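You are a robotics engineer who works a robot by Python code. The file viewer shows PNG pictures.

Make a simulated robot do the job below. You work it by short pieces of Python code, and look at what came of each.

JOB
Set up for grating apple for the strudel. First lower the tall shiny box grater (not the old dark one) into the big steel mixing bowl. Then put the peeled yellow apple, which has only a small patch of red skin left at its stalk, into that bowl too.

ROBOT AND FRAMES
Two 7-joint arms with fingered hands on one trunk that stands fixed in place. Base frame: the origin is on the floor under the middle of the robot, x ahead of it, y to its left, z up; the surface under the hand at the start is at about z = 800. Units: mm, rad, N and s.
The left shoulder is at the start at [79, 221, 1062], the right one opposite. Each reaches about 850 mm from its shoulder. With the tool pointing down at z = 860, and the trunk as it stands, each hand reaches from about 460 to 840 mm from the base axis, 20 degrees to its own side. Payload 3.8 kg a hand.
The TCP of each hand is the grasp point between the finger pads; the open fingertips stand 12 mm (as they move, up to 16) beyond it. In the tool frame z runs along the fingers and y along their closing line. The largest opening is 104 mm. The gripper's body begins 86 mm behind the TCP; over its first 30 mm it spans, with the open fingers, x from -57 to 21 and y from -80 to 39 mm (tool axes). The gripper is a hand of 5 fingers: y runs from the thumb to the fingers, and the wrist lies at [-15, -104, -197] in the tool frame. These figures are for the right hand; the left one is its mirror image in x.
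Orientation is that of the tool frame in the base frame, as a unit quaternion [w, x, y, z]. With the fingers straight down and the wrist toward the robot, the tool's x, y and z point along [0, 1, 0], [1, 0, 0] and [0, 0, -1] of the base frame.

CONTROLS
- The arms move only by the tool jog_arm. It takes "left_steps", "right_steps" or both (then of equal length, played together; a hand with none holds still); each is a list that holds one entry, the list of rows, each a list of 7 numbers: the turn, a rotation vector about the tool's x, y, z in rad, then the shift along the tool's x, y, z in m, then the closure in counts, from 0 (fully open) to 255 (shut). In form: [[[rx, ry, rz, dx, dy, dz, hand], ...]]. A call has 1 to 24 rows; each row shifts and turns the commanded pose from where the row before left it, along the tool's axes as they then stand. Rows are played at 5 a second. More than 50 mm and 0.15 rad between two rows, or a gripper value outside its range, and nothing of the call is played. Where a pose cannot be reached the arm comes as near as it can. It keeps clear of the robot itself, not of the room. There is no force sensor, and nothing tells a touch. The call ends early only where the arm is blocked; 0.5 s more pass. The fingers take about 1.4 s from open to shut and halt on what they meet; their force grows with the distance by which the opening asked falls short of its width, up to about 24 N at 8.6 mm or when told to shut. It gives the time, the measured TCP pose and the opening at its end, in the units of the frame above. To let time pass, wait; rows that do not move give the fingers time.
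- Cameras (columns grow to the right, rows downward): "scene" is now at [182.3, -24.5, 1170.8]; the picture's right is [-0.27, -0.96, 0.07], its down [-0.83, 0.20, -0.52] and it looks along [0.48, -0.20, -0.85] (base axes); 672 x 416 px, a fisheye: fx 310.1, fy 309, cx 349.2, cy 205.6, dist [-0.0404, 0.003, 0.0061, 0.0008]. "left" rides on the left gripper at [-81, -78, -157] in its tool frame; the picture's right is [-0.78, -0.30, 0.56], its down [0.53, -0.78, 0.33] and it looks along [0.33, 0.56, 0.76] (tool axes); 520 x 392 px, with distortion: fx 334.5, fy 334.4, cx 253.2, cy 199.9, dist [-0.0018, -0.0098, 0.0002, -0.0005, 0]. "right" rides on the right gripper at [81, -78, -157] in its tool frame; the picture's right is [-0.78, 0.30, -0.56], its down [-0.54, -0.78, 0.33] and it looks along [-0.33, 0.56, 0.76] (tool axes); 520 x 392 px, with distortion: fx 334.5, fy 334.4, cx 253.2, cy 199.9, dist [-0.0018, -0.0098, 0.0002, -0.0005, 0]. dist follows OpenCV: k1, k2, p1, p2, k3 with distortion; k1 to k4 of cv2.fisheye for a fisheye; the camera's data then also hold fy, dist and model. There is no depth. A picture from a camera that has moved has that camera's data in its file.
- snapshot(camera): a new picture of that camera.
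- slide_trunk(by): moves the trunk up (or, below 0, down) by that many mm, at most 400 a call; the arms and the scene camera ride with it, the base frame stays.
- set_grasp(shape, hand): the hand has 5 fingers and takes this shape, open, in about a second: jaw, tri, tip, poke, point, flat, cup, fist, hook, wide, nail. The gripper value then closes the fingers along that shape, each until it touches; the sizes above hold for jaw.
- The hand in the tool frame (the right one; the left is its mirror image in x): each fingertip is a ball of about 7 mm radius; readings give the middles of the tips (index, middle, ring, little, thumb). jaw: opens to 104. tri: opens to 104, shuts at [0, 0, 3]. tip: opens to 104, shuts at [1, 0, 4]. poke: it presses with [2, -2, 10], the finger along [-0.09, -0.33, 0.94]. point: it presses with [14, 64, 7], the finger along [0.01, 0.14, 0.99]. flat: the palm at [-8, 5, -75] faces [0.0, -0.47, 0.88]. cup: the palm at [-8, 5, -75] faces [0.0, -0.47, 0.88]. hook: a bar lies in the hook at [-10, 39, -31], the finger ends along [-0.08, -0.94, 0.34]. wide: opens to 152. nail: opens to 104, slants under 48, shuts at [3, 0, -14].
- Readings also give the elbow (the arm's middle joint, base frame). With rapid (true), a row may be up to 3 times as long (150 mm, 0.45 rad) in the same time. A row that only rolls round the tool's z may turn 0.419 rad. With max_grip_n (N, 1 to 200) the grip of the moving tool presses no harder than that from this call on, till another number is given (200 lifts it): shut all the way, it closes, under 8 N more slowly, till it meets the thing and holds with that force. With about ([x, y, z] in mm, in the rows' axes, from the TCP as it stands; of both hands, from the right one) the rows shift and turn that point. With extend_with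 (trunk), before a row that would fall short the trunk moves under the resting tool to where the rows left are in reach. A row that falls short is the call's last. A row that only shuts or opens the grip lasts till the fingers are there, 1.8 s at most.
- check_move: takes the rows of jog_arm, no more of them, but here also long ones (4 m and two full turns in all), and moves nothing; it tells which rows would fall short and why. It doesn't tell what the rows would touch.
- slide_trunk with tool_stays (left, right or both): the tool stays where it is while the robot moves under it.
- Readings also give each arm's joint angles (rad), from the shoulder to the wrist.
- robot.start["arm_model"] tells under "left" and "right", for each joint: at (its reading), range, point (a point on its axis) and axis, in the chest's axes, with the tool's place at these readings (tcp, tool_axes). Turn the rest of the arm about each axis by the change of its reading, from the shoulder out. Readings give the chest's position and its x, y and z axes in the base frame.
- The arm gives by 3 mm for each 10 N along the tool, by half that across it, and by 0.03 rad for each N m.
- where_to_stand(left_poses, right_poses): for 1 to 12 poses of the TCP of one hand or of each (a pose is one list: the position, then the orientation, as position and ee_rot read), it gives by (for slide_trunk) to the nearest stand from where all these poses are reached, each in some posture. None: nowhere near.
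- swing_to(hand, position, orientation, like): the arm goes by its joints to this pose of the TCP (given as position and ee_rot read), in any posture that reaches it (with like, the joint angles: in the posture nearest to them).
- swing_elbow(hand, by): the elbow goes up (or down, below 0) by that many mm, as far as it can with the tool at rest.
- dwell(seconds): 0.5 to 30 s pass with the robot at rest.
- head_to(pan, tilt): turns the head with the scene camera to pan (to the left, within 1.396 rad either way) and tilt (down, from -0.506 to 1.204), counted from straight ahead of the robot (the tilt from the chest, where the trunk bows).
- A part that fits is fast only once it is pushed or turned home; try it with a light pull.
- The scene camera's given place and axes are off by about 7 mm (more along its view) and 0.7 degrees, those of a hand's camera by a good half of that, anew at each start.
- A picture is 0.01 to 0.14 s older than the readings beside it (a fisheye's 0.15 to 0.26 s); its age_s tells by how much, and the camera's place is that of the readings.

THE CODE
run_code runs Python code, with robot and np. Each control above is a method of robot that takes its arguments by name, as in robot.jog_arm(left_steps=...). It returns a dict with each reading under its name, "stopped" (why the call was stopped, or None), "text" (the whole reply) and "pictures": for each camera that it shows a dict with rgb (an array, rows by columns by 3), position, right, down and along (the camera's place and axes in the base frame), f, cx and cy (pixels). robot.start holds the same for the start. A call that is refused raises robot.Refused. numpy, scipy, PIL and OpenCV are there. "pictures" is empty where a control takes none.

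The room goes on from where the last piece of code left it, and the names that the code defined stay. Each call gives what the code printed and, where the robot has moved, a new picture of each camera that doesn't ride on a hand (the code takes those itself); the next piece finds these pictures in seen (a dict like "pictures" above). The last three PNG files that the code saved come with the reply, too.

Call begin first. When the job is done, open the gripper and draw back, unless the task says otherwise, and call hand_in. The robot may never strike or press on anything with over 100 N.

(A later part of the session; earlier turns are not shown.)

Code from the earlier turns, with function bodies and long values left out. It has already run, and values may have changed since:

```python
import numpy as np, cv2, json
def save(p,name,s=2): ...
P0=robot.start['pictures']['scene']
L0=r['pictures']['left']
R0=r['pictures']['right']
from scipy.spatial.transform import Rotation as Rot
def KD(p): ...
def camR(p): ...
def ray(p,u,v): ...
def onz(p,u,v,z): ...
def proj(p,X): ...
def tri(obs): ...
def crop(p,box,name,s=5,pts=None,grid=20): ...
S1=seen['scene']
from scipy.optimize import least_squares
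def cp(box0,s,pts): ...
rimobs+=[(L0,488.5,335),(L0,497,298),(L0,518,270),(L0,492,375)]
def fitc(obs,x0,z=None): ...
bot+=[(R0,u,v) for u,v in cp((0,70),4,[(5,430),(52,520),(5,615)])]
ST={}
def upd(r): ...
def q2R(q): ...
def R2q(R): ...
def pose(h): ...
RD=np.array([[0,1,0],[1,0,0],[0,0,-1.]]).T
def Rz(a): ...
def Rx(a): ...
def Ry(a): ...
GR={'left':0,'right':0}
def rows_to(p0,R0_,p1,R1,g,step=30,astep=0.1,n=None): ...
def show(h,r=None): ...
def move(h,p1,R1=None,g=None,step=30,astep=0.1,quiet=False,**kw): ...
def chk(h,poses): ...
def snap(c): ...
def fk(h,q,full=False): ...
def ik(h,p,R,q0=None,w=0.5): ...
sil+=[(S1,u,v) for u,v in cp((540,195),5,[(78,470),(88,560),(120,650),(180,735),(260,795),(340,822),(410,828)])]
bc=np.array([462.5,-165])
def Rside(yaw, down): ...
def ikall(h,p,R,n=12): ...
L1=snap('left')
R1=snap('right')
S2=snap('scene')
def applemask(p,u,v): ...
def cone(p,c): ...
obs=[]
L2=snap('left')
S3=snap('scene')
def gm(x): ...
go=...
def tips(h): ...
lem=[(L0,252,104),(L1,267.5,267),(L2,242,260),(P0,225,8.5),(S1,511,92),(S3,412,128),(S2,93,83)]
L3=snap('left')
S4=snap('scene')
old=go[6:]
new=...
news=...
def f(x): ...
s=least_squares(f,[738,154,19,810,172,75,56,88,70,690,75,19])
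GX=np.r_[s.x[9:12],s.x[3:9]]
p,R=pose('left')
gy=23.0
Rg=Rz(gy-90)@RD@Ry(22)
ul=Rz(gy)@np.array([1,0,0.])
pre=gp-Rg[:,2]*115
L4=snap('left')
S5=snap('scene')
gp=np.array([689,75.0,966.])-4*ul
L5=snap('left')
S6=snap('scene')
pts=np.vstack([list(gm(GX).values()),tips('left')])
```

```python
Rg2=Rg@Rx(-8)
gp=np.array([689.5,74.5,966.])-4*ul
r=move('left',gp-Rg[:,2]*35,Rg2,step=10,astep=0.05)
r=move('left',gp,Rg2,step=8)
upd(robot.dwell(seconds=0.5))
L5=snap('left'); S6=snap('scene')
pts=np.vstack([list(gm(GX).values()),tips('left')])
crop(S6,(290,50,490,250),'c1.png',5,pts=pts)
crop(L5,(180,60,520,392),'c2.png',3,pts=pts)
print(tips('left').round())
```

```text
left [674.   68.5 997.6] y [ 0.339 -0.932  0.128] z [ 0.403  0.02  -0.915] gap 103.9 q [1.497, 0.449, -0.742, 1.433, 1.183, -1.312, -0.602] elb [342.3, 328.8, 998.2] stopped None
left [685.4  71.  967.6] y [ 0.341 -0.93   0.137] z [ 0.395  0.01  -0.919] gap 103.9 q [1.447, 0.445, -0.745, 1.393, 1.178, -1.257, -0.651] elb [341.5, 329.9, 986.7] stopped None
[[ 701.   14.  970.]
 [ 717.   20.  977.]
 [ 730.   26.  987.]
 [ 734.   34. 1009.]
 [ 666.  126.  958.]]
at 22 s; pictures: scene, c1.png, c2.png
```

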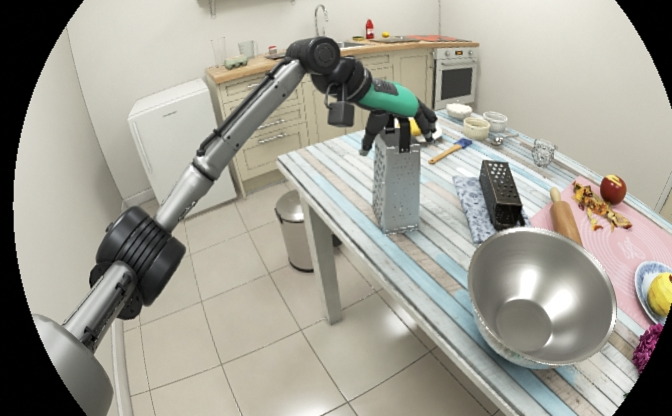

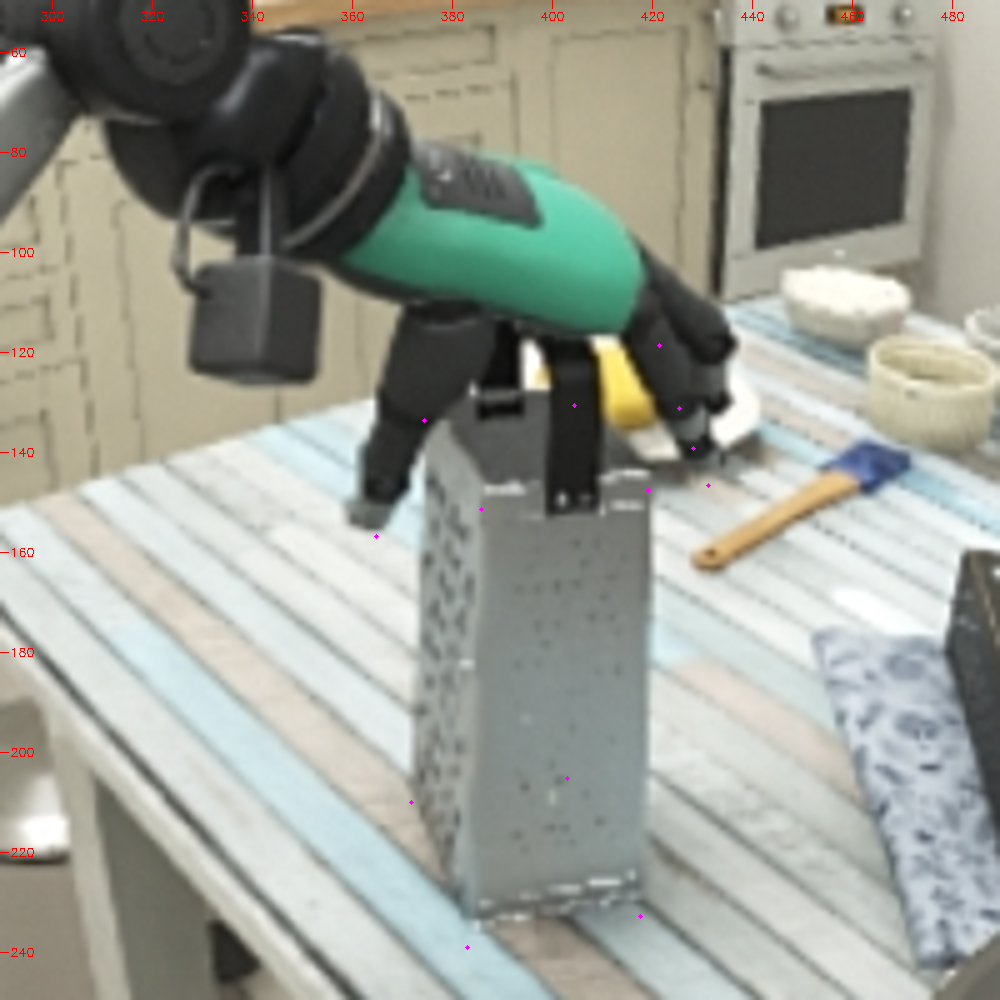

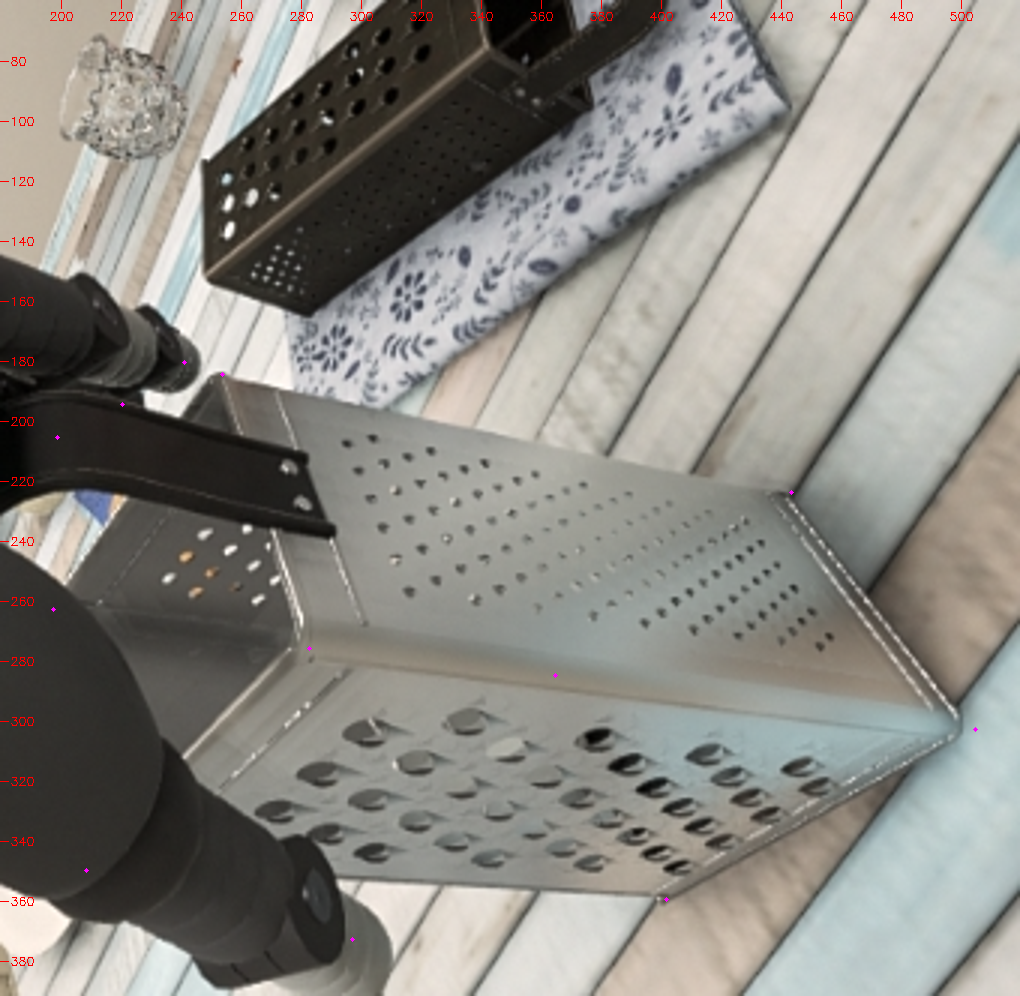

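```python
Rg3=Rz(3)@Rg2
gp=np.array([689.5,75.5,962.5])-4*ul
r=move('left',gp,Rg3,step=4)
def grip(h,vals,**kw):
    r=upd(robot.jog_arm(**{h+'_steps':[[[0,0,0,0,0,0,float(v)] for v in vals]]},**kw)); GR[h]=vals[-1]; show(h,r); print(ST[h+'_fingertips']); return r
grip('left',[25,50,70,85,95,95],max_grip_n=18)
L6=snap('left'); S6=snap('scene')
pts=np.vstack([list(gm(GX).values()),tips('left')])
crop(S6,(290,50,490,250),'c1.png',5,pts=pts)
crop(L6,(180,60,520,392),'c2.png',3,pts=pts)
print(tips('left').round())
```

```text
left [686.2  75.3 961.4] y [ 0.391 -0.912  0.128] z [ 0.392  0.04  -0.919] gap 103.9 q [1.438, 0.454, -0.757, 1.419, 1.129, -1.251, -0.583] elb [337.3, 329.7, 984.3] stopped None
left [686.4  72.6 962.6] y [ 0.391 -0.912  0.128] z [ 0.392  0.04  -0.919] gap 58.7 q [1.436, 0.456, -0.757, 1.422, 1.127, -1.251, -0.583] elb [338.9, 330.9, 981.8] stopped None
[[-5.4, 37.6, 3.3], [11.6, 38.8, 4.1], [27.2, 40.4, -0.7], [42.2, 34.9, -12.1], [-0.8, -35.1, 3.4]]
[[698.  36. 962.]
 [713.  42. 968.]
 [725.  47. 979.]
 [730.  58. 994.]
 [673. 104. 955.]]
at 25 s; pictures: scene, c1.png, c2.png
```

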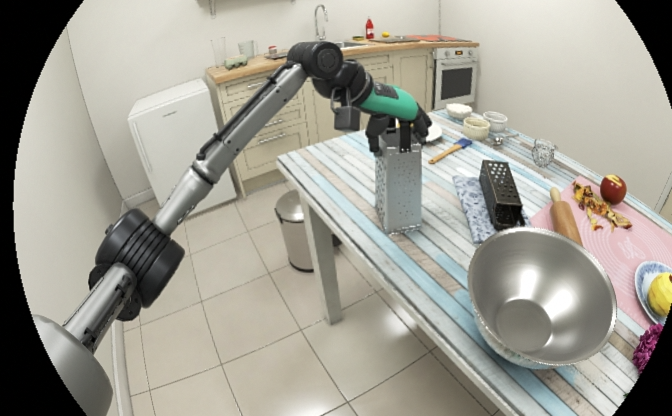

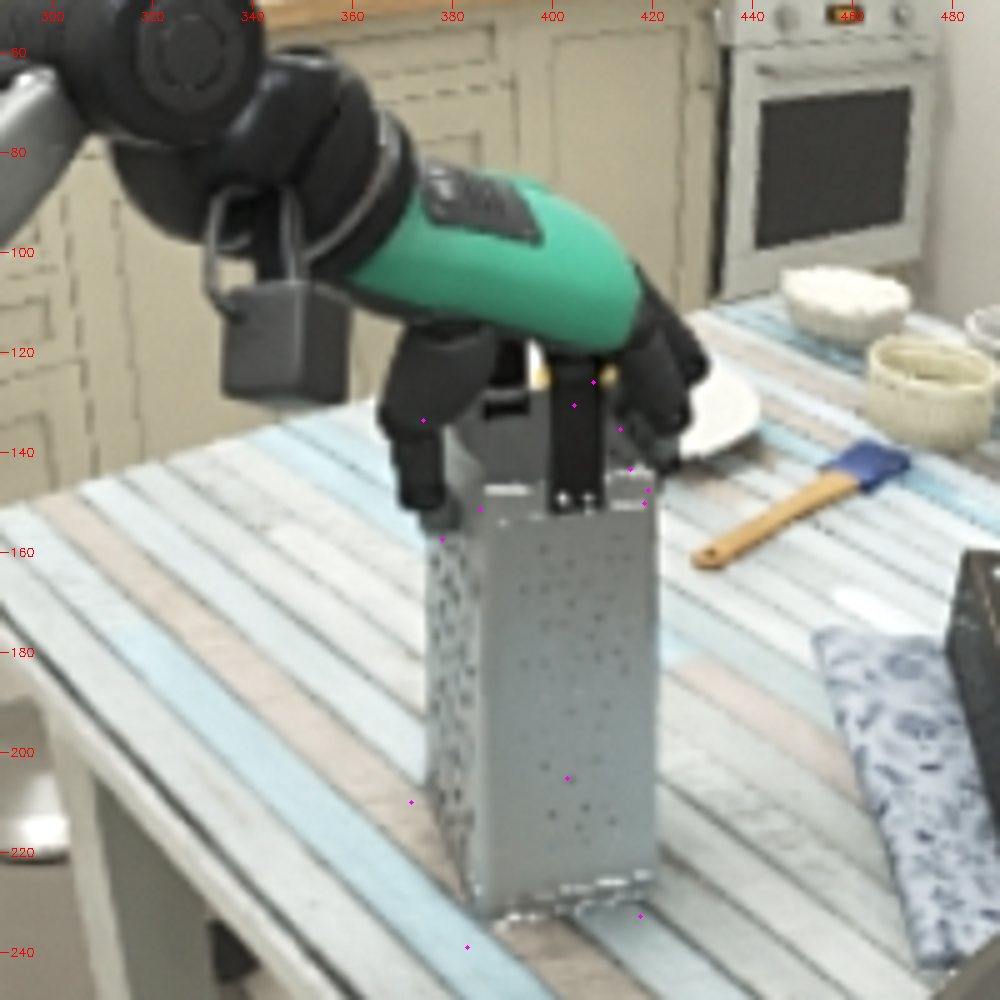

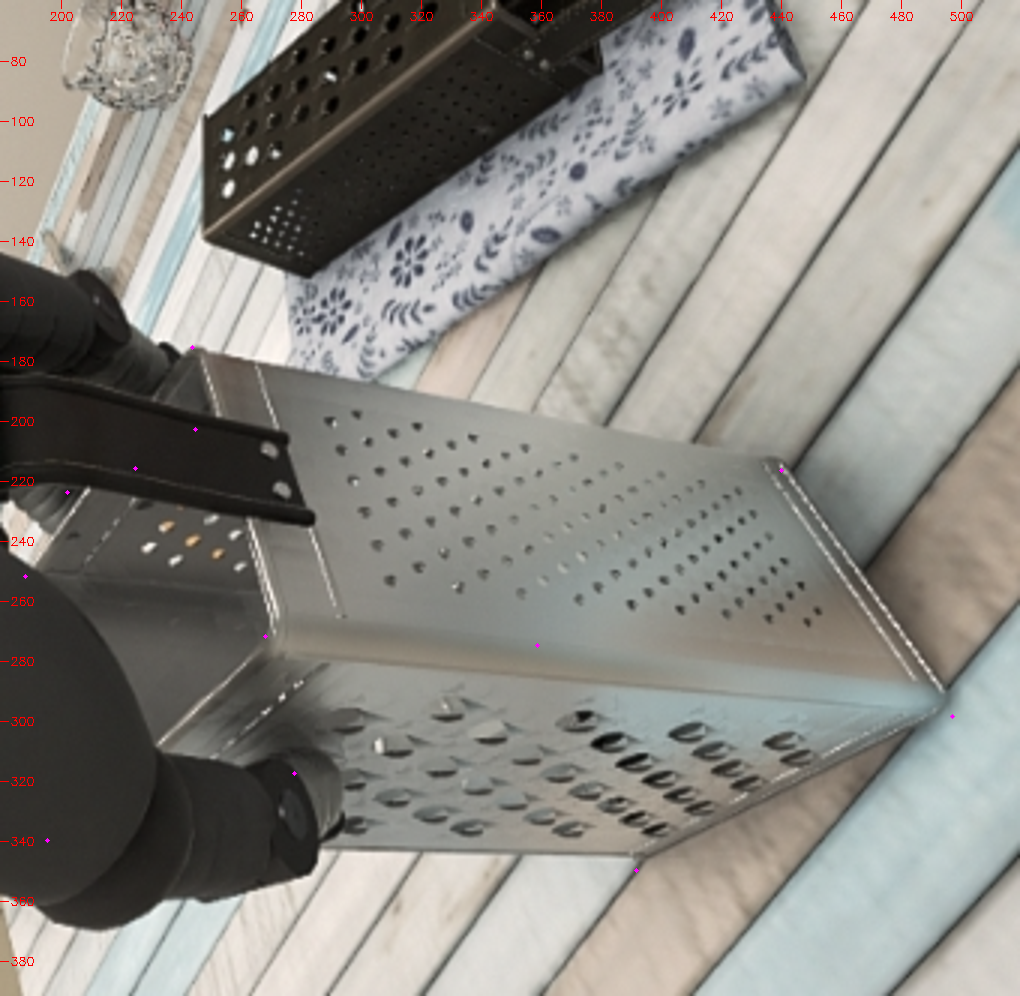

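```python
grip('left',[110,125,140,140,140])
p,R=pose('left'); GRASP_P,GRASP_R=p,R
r=move('left',p+[0,0,25],step=7)
upd(robot.dwell(seconds=0.5))
L7=snap('left'); S7=snap('scene')
crop(S7,(290,50,490,250),'c1.png',5)
crop(L7,(180,60,520,392),'c2.png',3)
print(ST['left_fingertips'],ST['left_finger_gap'])
```

```text
left [686.5  73.  962.6] y [ 0.391 -0.912  0.126] z [ 0.392  0.041 -0.919] gap 54.4 q [1.438, 0.456, -0.759, 1.421, 1.127, -1.251, -0.583] elb [339.0, 331.8, 984.9] stopped None
[[-5.8, 36.8, 3.8], [11.4, 37.4, 4.4], [27.6, 37.5, 0.1], [42.8, 34.1, -11.7], [-1.0, -33.9, 3.3]]
left [685.8  73.9 987.4] y [ 0.391 -0.912  0.125] z [ 0.39   0.041 -0.92 ] gap 54.0 q [1.489, 0.436, -0.747, 1.395, 1.141, -1.293, -0.579] elb [344.9, 328.2, 997.6] stopped None
[[-5.8, 36.8, 3.8], [11.4, 37.4, 4.4], [27.2, 38.0, 0.2], [42.8, 34.1, -11.7], [-0.8, -34.3, 2.5]] 54.0
at 28 s; pictures: scene, c1.png, c2.png
```

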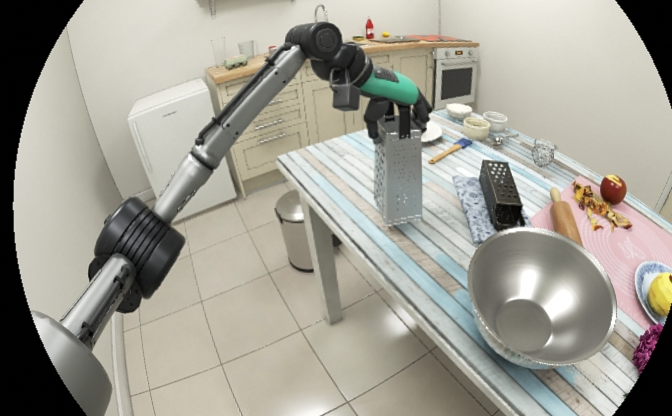

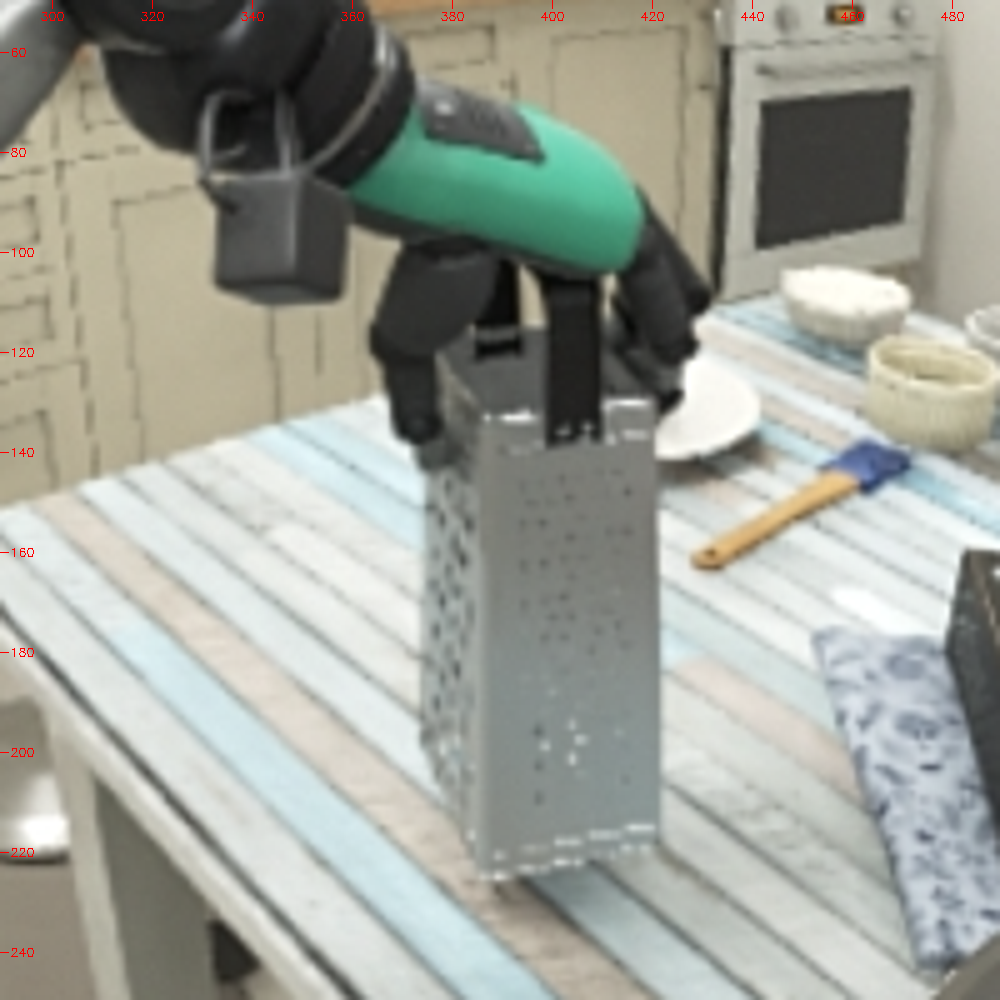

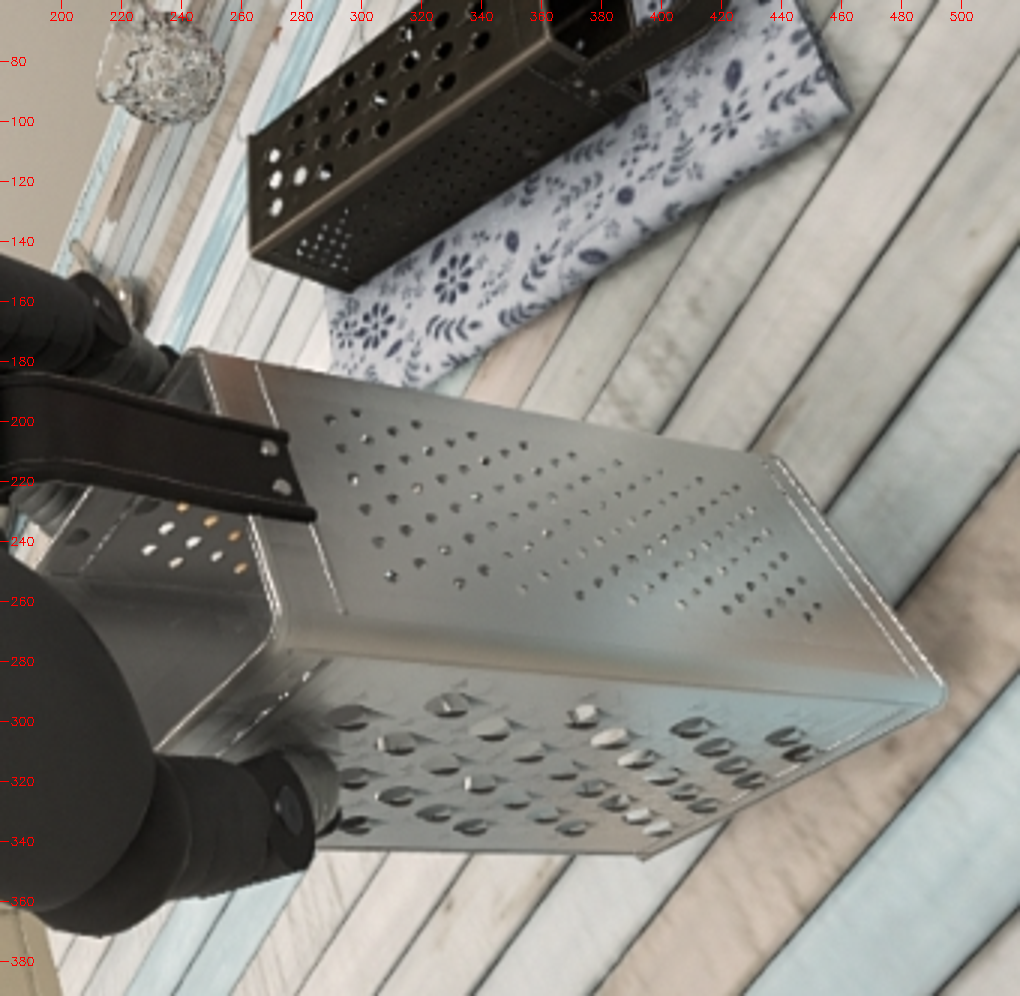

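```python
LOC=gm(np.r_[0,0,0,0,GX[4:]])
def fitg(obs,p0,R0_,wts=None):
    def f(x):
        R=Rot.from_rotvec(x[3:]).as_matrix()@R0_
        return np.concatenate([(proj(p,x[:3]+R@LOC[k])[0]-[u,v]) for p,k,u,v in obs])
    s=least_squares(f,np.r_[p0,0,0,0]); R=Rot.from_rotvec(s.x[3:]).as_matrix()@R0_
    print('grater base',s.x[:3].round(1),'rpy',Rot.from_matrix(R).as_euler('xyz',degrees=True).round(1),'res',s.fun.round(1))
    return s.x[:3],R
gp_,gR_=fitg([(L7,'tnl',272,273),(L7,'tnr',244,175.5),(L7,'bnl',497,292.5),(L7,'bnr',439,211),(L7,'bfl',393,346.5)],[688,75,829],Rz(22))
p,R=pose('left'); HP=R.T@(gp_-p); HR=R.T@gR_; print(HP)
r=move('left',p+[0,0,118],step=20)
Rb=Rz(-17)@GRASP_R
mid=np.array([520,-60,1105.])
chk('left',[(mid,Rb),([462,-160,1105],Rb),([462,-160,965],Rb)])
r=move('left',mid,Rb,step=20,astep=0.05)
upd(robot.head_to(pan=-0.35,tilt=0.6))
L8=snap('left'); S8=snap('scene'); save(L8,'l8.png'); save(S8,'s8.png')
```

```text
grater base [687.2  71.7 830.2] rpy [-1.5  0.2 24.2] res [ 0.1  0.  -0.3 -0.1  0.4  0.  -0.3  0.8  0.1 -0.6]
[-58.44232763 -17.70740881 145.17251841]
left [ 684.8   71.  1105.3] y [ 0.389 -0.913  0.126] z [ 0.396  0.042 -0.917] gap 54.0 q [1.756, 0.328, -0.703, 1.19, 1.183, -1.459, -0.599] elb [361.4, 298.4, 1068.9] stopped None
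every row is in reach
left fingertips at the last pose, as now bent (base frame): [[462.0, -195.0, 964.0], [478.0, -193.0, 970.0], [491.0, -191.0, 980.0], [500.0, -183.0, 996.0], [459.0, -124.0, 958.0]]
left [ 521.7  -57.9 1102.8] y [ 0.108 -0.987  0.119] z [ 0.385 -0.069 -0.92 ] gap 54.0 q [1.676, 0.264, -0.735, 1.696, 1.285, -1.552, -0.321] elb [366.3, 278.2, 1044.2] stopped None
at 34 s; pictures: scene, l8.png, s8.png
```

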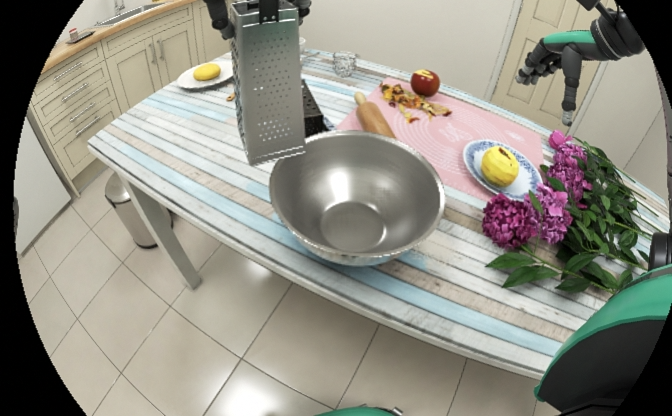

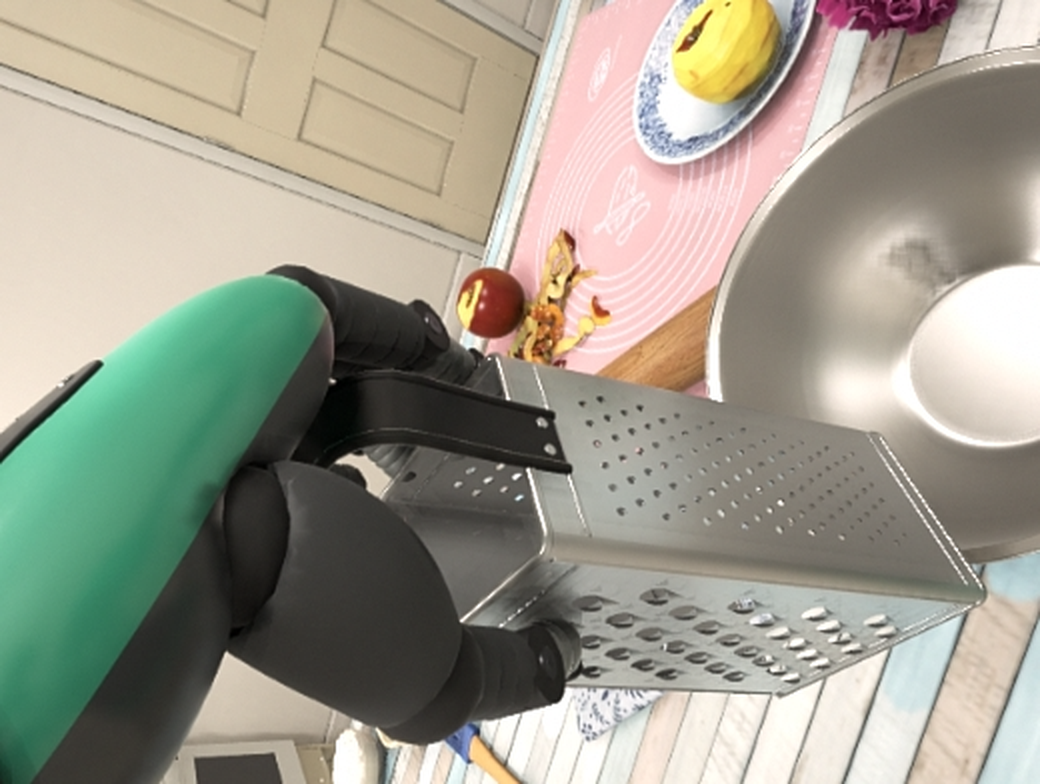

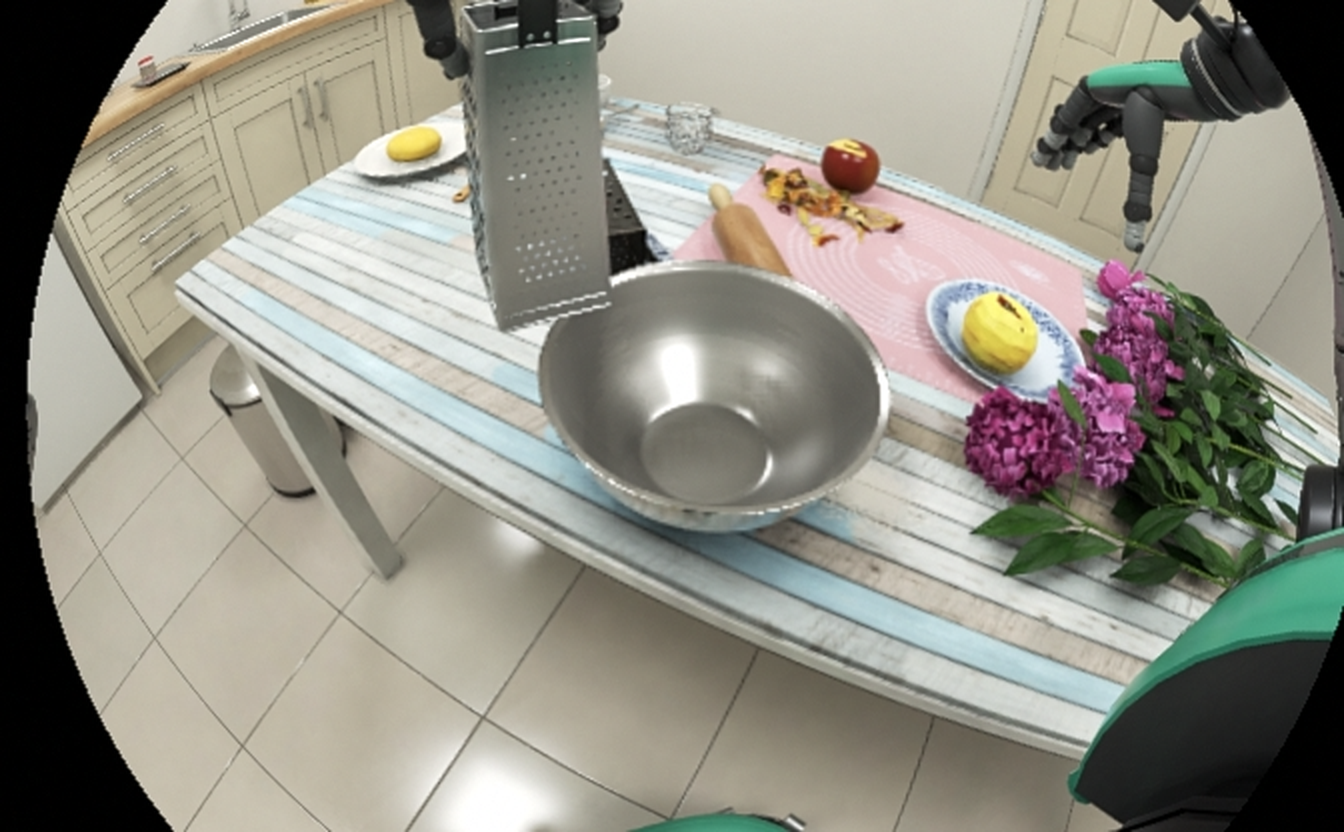

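```python
crop(L8,(330,0,520,360),'c1.png',3)
crop(S8,(220,110,460,280),'c2.png',5)
crop(S8,(490,20,610,140),'c3.png',6,pts=tips('right'))
TR8=tips('right')
```

```text
at 34 s; pictures: c1.png, c2.png, c3.png
```

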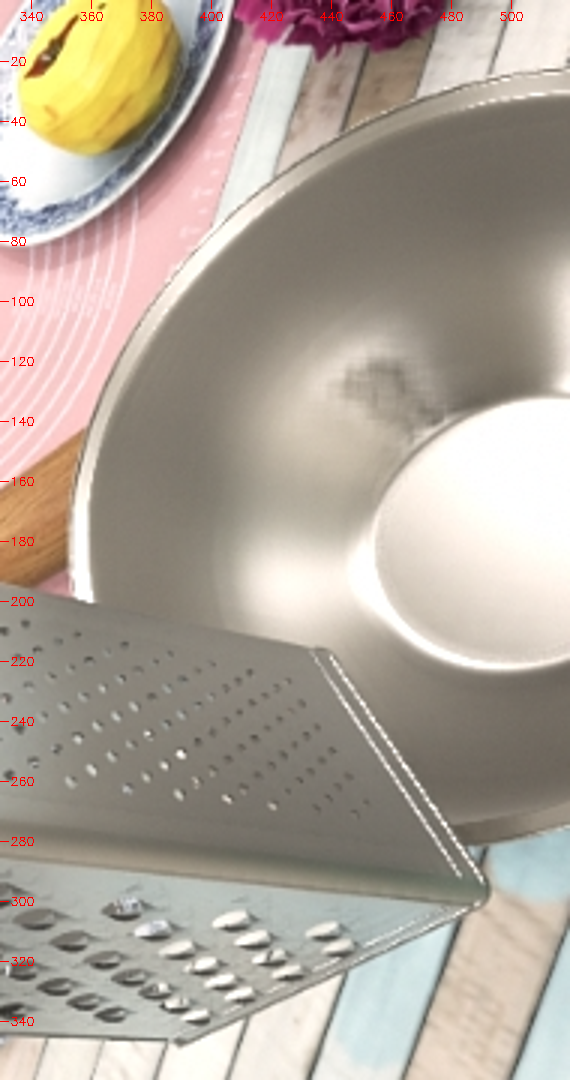

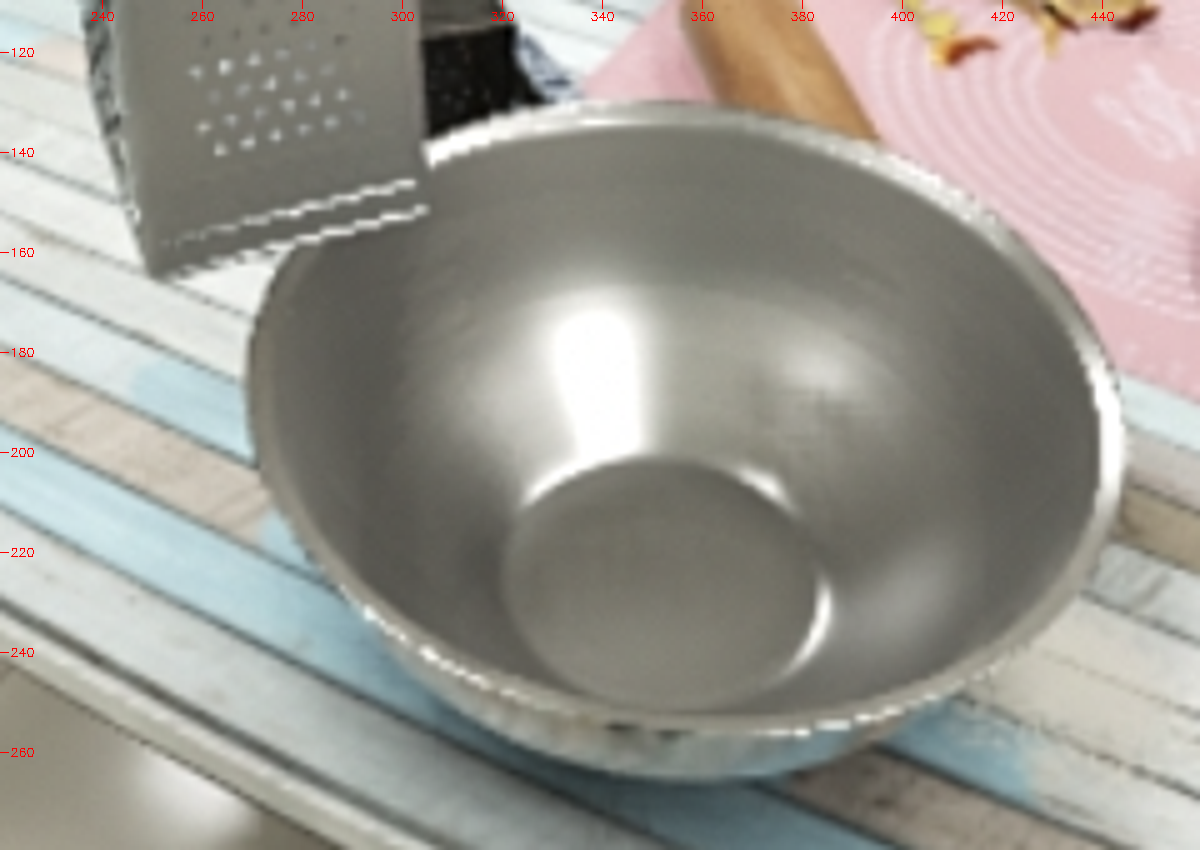

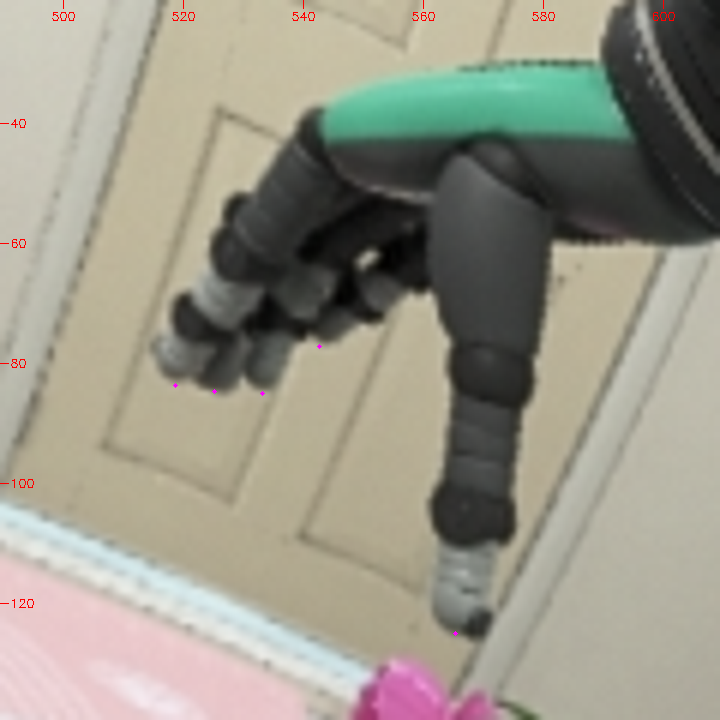

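```python
def corr(p,c):
    q=dict(p); R=camR(p); q['position']=p['position']+R@c[:3]; R=R@Rot.from_rotvec(np.radians(c[3:])).as_matrix()
    q['right'],q['down'],q['along']=R.T; return q
CAM={}
for p in (P0,S1,S2,S3,S4,S5,S8): CAM[id(p)]=0
for p in (L0,L1,L3,L4,L8): CAM[id(p)]=1
for p in (R0,R1): CAM[id(p)]=2
rim2=[o for i,o in enumerate(rimobs) if i!=23]+[(L8,u,v) for u,v in cp((330,0),3,[(560,68),(420,97),(300,157),(200,243),(120,360),(75,480),(68,560),(490,846),(565,828)])]
rim2+=[(S8,u,v) for u,v in cp((220,110),5,[(246,390),(275,258),(500,112),(630,99),(800,118),(980,200),(1090,325),(1127,450),(1085,590),(960,690),(780,738),(600,725),(430,660),(300,545)])]
bot2=bot+[(L8,u,v) for u,v in cp((330,0),3,[(555,396),(470,412),(400,468),(372,550),(400,625),(490,667),(560,658)])]
bot2+=[(S8,u,v) for u,v in cp((220,110),5,[(502,575),(540,492),(650,455),(760,490),(820,590),(795,668),(530,660)])]
g8=[(L8,k,*uv) for k,uv in zip(['bnl','bnr','bfl'],cp((330,0),3,[(494,895),(326,644),(178,1046)]))]+[(L8,'tnl',273,277.5),(L8,'tnr',245.5,176.5)]
g8+=[(S8,k,*uv) for k,uv in zip(['bnl','bnr'],cp((220,110),5,[(150,284),(434,210)]))]+[(S8,'tnl',236.5,15),(S8,'tnr',298,8)]
oldS=[(S1,'tnl',450.7,84.8),(P0,'tnl',148.1,29.2),(S1,'tnr',482.5,85.5),(P0,'tnr',178.1,15.9),(S1,'bnl',444.8,167.8),(P0,'bnl',171.4,105.9),(S1,'bnr',477.5,168.7),(P0,'bnr',203.4,91.6)]
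new4=[(L4,k,*uv) for k,uv in zip(['tnl','tnr','tfl','bnl','bnr'],cp((180,60),3,[(532,724),(427,523),(345,857),(897,690),(768,519)]))]
tipobs=[(S8,TR8[4],*cp((490,20),6,[(460,608)])[0]),(S8,TR8[0],*cp((490,20),6,[(176,352)])[0]),(S8,TR8[2],*cp((490,20),6,[(266,365)])[0])]
c8=applemask(S8,497,168); ax,_=cone(S8,c8); apobs=obs+[(S8,*proj(S8,S8['position']+ax*100)[0]),(L8,363.5,22)]
marks=[apobs,[(S2,304,48.5),(R1,264,69.5),(R0,271,142),(L8,246,151),(S8,425,83)],lem,[(L0,311,145),(L1,319,210),(L4,272,251.5),(S4,431,162)]]
def F(x):
    C=x[:18].reshape(3,6); cache={}
    def c(p):
        if id(p) not in cache: cache[id(p)]=corr(p,C[CAM[id(p)]])
        return cache[id(p)]
    b=x[18:24]; g=x[24:36]; h=x[36:42]; M=x[42:].reshape(-1,3)
    r=[C[0]/[5,5,8,.6,.6,.6],C[1]/[3,3,4,.35,.35,.35],C[2]/[3,3,4,.35,.35,.35]]
    r.append([(np.linalg.norm(onz(c(p),u,v,b[3])[:2]-b[:2])-b[2])/2.5 for p,u,v in rim2])
    r.append([(np.linalg.norm(onz(c(p),u,v,b[5])[:2]-b[:2])-b[4])/3 for p,u,v in bot2])
    o=gm(g[:9]); o2=gm(np.r_[g[9:12],g[3:9]]); loc=gm(np.r_[0,0,0,0,g[4:9]])
    r+=[(proj(c(p),o[k])[0]-[u,v])/1.5 for p,k,u,v in old+oldS]
    r+=[(proj(c(p),o2[k])[0]-[u,v])/1.5 for p,k,u,v in new+news+new4]
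    R=Rot.from_euler('xyz',h[3:],degrees=True).as_matrix()
    r+=[(proj(c(p),h[:3]+R@loc[k])[0]-[u,v])/1.5 for p,k,u,v in g8]
    r+=[(proj(c(p),X)[0]-[u,v])/1.5 for p,X,u,v in tipobs]
    for m,X in zip(marks,M): r+=[(proj(c(p),X)[0]-[u,v])/1.5 for p,u,v in m]
    r.append([(b[5]-g[3]-2)/3])
    return np.concatenate(r)
x0=np.r_[np.zeros(18),462,-165,119,905,50,808,738,155,20,804,178,75,57,93,70,688,75,23,522,-58,945,0,0,7,487,-481,855,841,-514,855,1103,71,838,930,3,813]
s=least_squares(F,x0,loss='soft_l1'); X=s.x
print(X[:18].reshape(3,6).round(2)); print('bowl',X[18:24].round(1)); print('grater',X[24:36].round(1)); print('held',X[36:42].round(1)); print(X[42:].reshape(-1,3).round(1)); print(np.sqrt(np.mean(s.fun**2)),np.abs(s.fun).max())
CC={'scene':X[:6],'left':X[6:12],'right':X[12:18]}
bc=X[18:20]
for z in range(805,910,10):
    print(z,min(int(np.linalg.norm(onz(corr(p,CC['scene']),u,v,z)[:2]-bc)) for p,u,v in sil), [int(np.linalg.norm(onz(corr(p,CC['scene']),u,v,z)[:2]-bc)) for p,u,v in sil])
```

```text
Traceback (most recent call last):
  File "code25", line 39, in <module>
    s=least_squares(F,x0,loss='soft_l1'); X=s.x
  File "code25", line 35, in F
    for m,X in zip(marks,M): r+=[(proj(c(p),X)[0]-[u,v])/1.5 for p,u,v in m]
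                                       ~^^^
  File "code25", line 23, in c
    if id(p) not in cache: cache[id(p)]=corr(p,C[CAM[id(p)]])
                                                 ~~~^^^^^^^
KeyError: 139895005444928
at 34 s; pictures: none, as the robot has not moved
```

```python
CAM[id(L2)]=1
s=least_squares(F,x0,loss='soft_l1'); X=s.x
print(X[:18].reshape(3,6).round(2)); print('bowl',X[18:24].round(1)); print('grater',X[24:36].round(1)); print('held',X[36:42].round(1)); print(X[42:].reshape(-1,3).round(1)); print(np.sqrt(np.mean(s.fun**2)),np.abs(s.fun).max())
CC={'scene':X[:6],'left':X[6:12],'right':X[12:18]}
bc=X[18:20]
for z in range(805,910,10):
    print(z,min(int(np.linalg.norm(onz(corr(p,CC['scene']),u,v,z)[:2]-bc)) for p,u,v in sil), [int(np.linalg.norm(onz(corr(p,CC['scene']),u,v,z)[:2]-bc)) for p,u,v in sil])
```

```text
[[ 0.3   5.56  2.05 -0.38  0.11 -0.14]
 [ 0.78 -0.11  2.06 -0.15  0.07 -0.3 ]
 [-1.99  1.32  1.06 -0.16 -0.05 -0.03]]
bowl [ 460.2 -166.2  119.9  900.1   50.3  803.9]
grater [739.3 155.8  20.9 800.2 179.3  75.5  58.1  94.4  70.6 691.3  74.1  24.6]
held [ 5.264e+02 -6.020e+01  9.421e+02 -9.000e-01 -3.000e-01  6.200e+00]
[[ 486.1 -484.9  845.2]
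 [ 851.7 -520.8  839.1]
 [1117.2   72.4  823.1]
 [ 932.1    3.9  809.9]]
0.4684066314965485 1.5047057247804407
805 71 [95, 86, 80, 75, 72, 72, 76, 84, 96, 83, 75, 71, 71, 75, 83, 94]
815 78 [95, 89, 85, 81, 78, 78, 81, 87, 96, 85, 80, 78, 78, 80, 85, 94]
825 84 [96, 92, 90, 87, 85, 84, 86, 90, 97, 89, 86, 85, 85, 86, 89, 95]
835 91 [98, 96, 95, 94, 92, 91, 91, 94, 98, 93, 92, 92, 92, 92, 93, 96]
845 97 [100, 101, 101, 100, 99, 97, 97, 98, 100, 97, 98, 100, 100, 98, 97, 99]
855 102 [103, 105, 107, 107, 105, 104, 102, 102, 103, 102, 105, 107, 107, 105, 102, 102]
865 106 [107, 111, 113, 113, 112, 111, 108, 107, 106, 108, 111, 114, 114, 111, 108, 106]
875 110 [111, 116, 119, 120, 119, 117, 114, 112, 110, 113, 118, 121, 121, 118, 114, 110]
885 114 [116, 122, 125, 126, 125, 124, 121, 118, 114, 119, 125, 128, 129, 125, 120, 115]
895 119 [120, 127, 131, 133, 132, 131, 127, 124, 119, 126, 132, 136, 136, 132, 126, 120]
905 124 [126, 133, 138, 139, 139, 137, 134, 130, 124, 132, 139, 143, 143, 139, 133, 126]
at 34 s; pictures: none, as the robot has not moved
```

```python
GX=X[24:33].copy(); LOC=gm(np.r_[0,0,0,0,GX[4:]])
p,R=pose('left'); HP=R.T@(X[36:39]-p); HR=R.T@Rot.from_euler('xyz',X[39:42],degrees=True).as_matrix()
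def handfor(gp,gR):
    R=gR@HR.T; return gp-R@HP,R
nn=Rz(6)@np.array([0,1,0.])
gt=np.r_[bc,0]+16*nn; gRt=Rz(6)@Rx(7.5)
p1,R1_=handfor(gt+[0,0,940],gRt); p2,_=handfor(gt+[0,0,833],gRt); print(p1,p2)
chk('left',[(p1,R1_),(p2,R1_),(p2-[0,0,30],R1_)])
move('left',p1,R1_,step=15,astep=0.04)
move('left',p2,R1_,step=12)
upd(robot.dwell(seconds=0.5))
def csnap(c): return corr(snap(c),CC[c])
def gpts():
    p,R=pose('left'); return np.array([p+R@(HP+HR@v) for v in LOC.values()])
th=np.linspace(0,2*np.pi,36,endpoint=False)
bowlpts=np.vstack([np.c_[bc[0]+r_*np.cos(th),bc[1]+r_*np.sin(th),np.full(36,z_)] for r_,z_ in ((120,900),(50.3,803.9))])
L9=csnap('left'); S9=csnap('scene')
crop(L9,(180,40,520,392),'c1.png',3,pts=np.vstack([gpts(),bowlpts])); crop(S9,(240,20,470,280),'c2.png',4,pts=np.vstack([gpts(),bowlpts]))
```

```text
[ 457.62948279 -170.92019279 1099.4357099 ] [ 457.62948279 -170.92019279  992.4357099 ]
every row is in reach
left fingertips at the last pose, as now bent (base frame): [[455.0, -208.0, 958.0], [471.0, -208.0, 964.0], [486.0, -207.0, 974.0], [495.0, -202.0, 991.0], [455.0, -137.0, 963.0]]
left [ 457.1 -171.3 1102.5] y [ 0.104 -0.994 -0.023] z [ 0.371  0.06  -0.927] gap 54.2 q [1.883, -0.028, -0.944, 1.545, 1.243, -1.578, -0.115] elb [368.9, 187.4, 1099.4] stopped None
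left [ 456.6 -170.8  991.8] y [ 0.104 -0.994 -0.023] z [ 0.363  0.059 -0.93 ] gap 54.0 q [1.676, 0.072, -1.098, 1.738, 1.11, -1.442, -0.056] elb [372.7, 216.6, 1034.1] stopped None
at 39 s; pictures: scene, c1.png, c2.png
```

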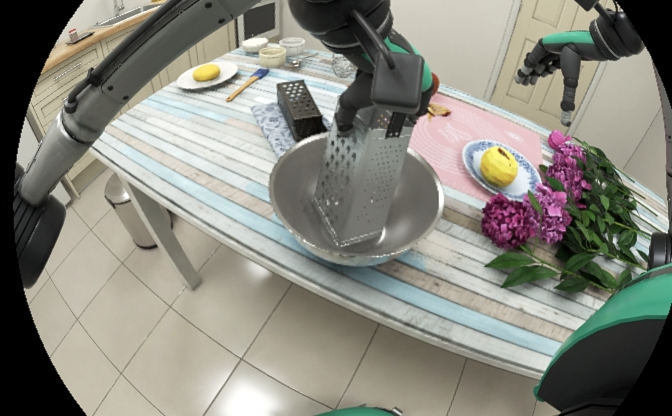

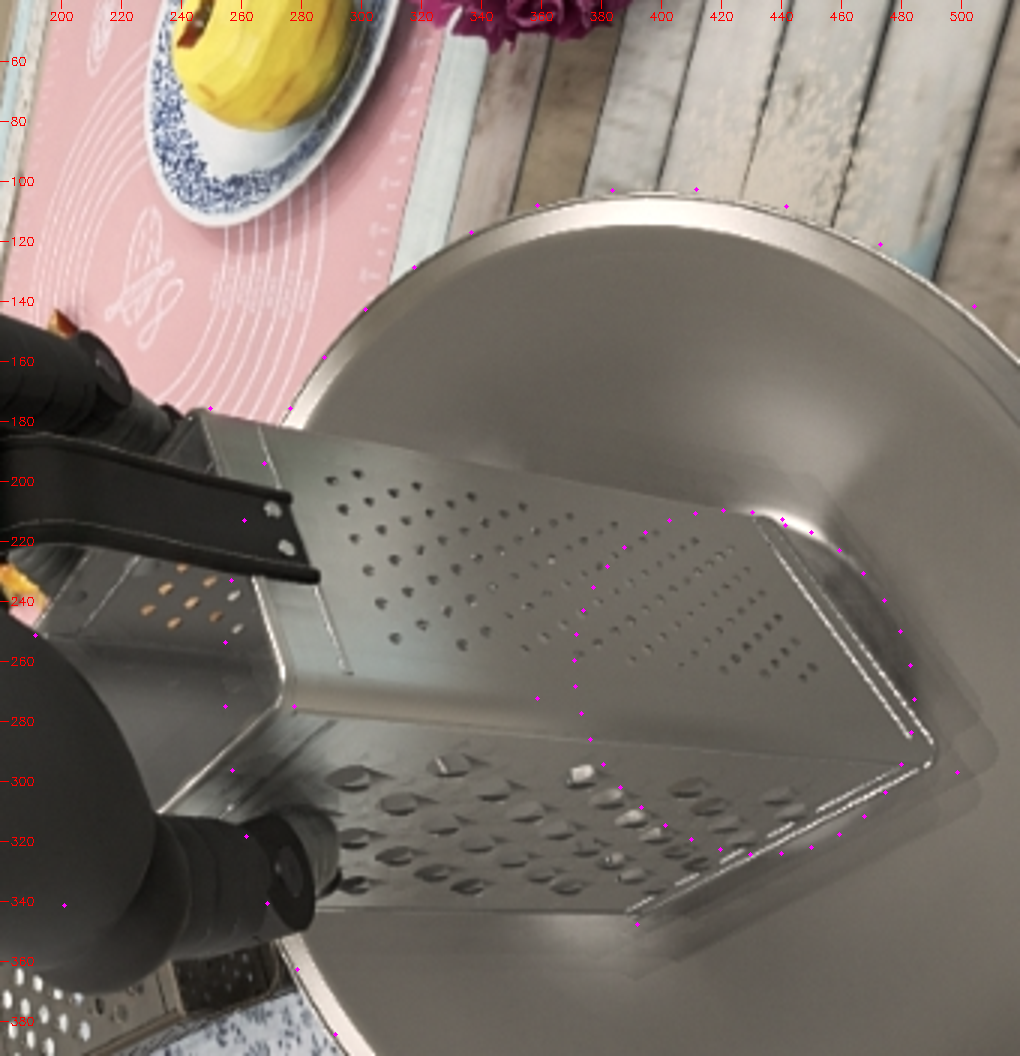

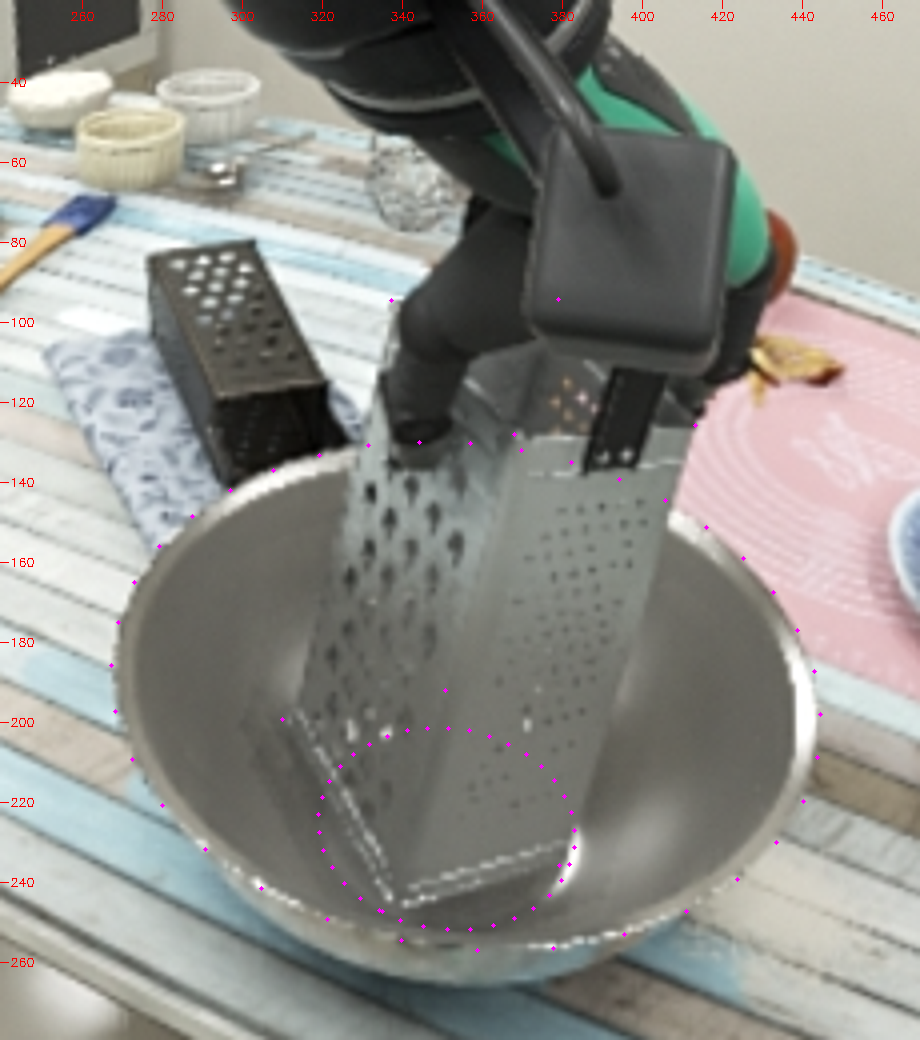

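```python
def gray(p): return cv2.cvtColor(np.ascontiguousarray(p['rgb']),cv2.COLOR_RGB2GRAY).astype(np.float32)
def hp(g): return g-cv2.GaussianBlur(g,(0,0),3)
def shift(pa_,pb_,box,m=8):
    x0,y0,x1,y1=box; A=hp(gray(pa_)); B=hp(gray(pb_))
    res=cv2.matchTemplate(B[y0-m:y1+m,x0-m:x1+m],A[y0:y1,x0:x1],cv2.TM_CCOEFF_NORMED)
    _,mx,_,(i,j)=cv2.minMaxLoc(res)
    def sub(a,b,c): return 0.5*(a-c)/(a-2*b+c)
    dx=sub(*res[j,i-1:i+2]) if 0<i<2*m else 0; dy=sub(*res[j-1:j+2,i]) if 0<j<2*m else 0
    return np.round([i-m+dx,j-m+dy,mx],2)
def jog(h,d,n=1,hold=1):
    p,R=pose(h); dd=R.T@np.array(d,float)/1000/n
    rows=[[0,0,0,*map(float,dd),float(GR[h])]]*n+[[0,0,0,0,0,0,float(GR[h])]]*hold
    r=upd(robot.jog_arm(**{h+'_steps':[rows]})); 
    if r['stopped']: print(r['text'])
    return r
boxes=[(400,222,450,268),(285,192,340,250),(370,295,440,318)]
ref=L9
for dz in (10,4,3,2,2,2,2):
    jog('left',[0,0,-dz],n=2)
    Lk=csnap('left'); sh=[shift(ref,Lk,b) for b in boxes]
    p,R=pose('left'); print(p,'base z',(p+R@HP)[2].round(1),sh)
    if max(np.hypot(*q[:2]) for q in sh)>1.5: break
Sk=csnap('scene')
crop(Lk,(180,40,520,392),'c1.png',3,pts=np.vstack([gpts(),bowlpts])); crop(Sk,(240,20,470,280),'c2.png',4,pts=np.vstack([gpts(),bowlpts]))
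```

```text
[ 455.5 -169.6  981.8] base z 822.3 [array([ 0.12, -0.13,  0.85]), array([-0.01, -0.01,  0.96]), array([0.04, 0.04, 0.56])]
[ 455.9 -170.   976.9] base z 817.4 [array([-0.27,  0.36,  0.77]), array([ 0.08, -0.04,  0.91]), array([-0.4 ,  0.13,  0.53])]
[ 455.1 -169.5  977.6] base z 818.2 [array([-0.07,  0.11,  0.84]), array([-0.57,  0.11,  0.82]), array([-0.63,  0.37,  0.49])]
[ 456.5 -170.9  975.2] base z 815.8 [array([0.9 , 1.21, 0.67]), array([-1.1 ,  0.89,  0.73]), array([-1.68,  1.64,  0.48])]
at 42 s; pictures: scene, c1.png, c2.png
```

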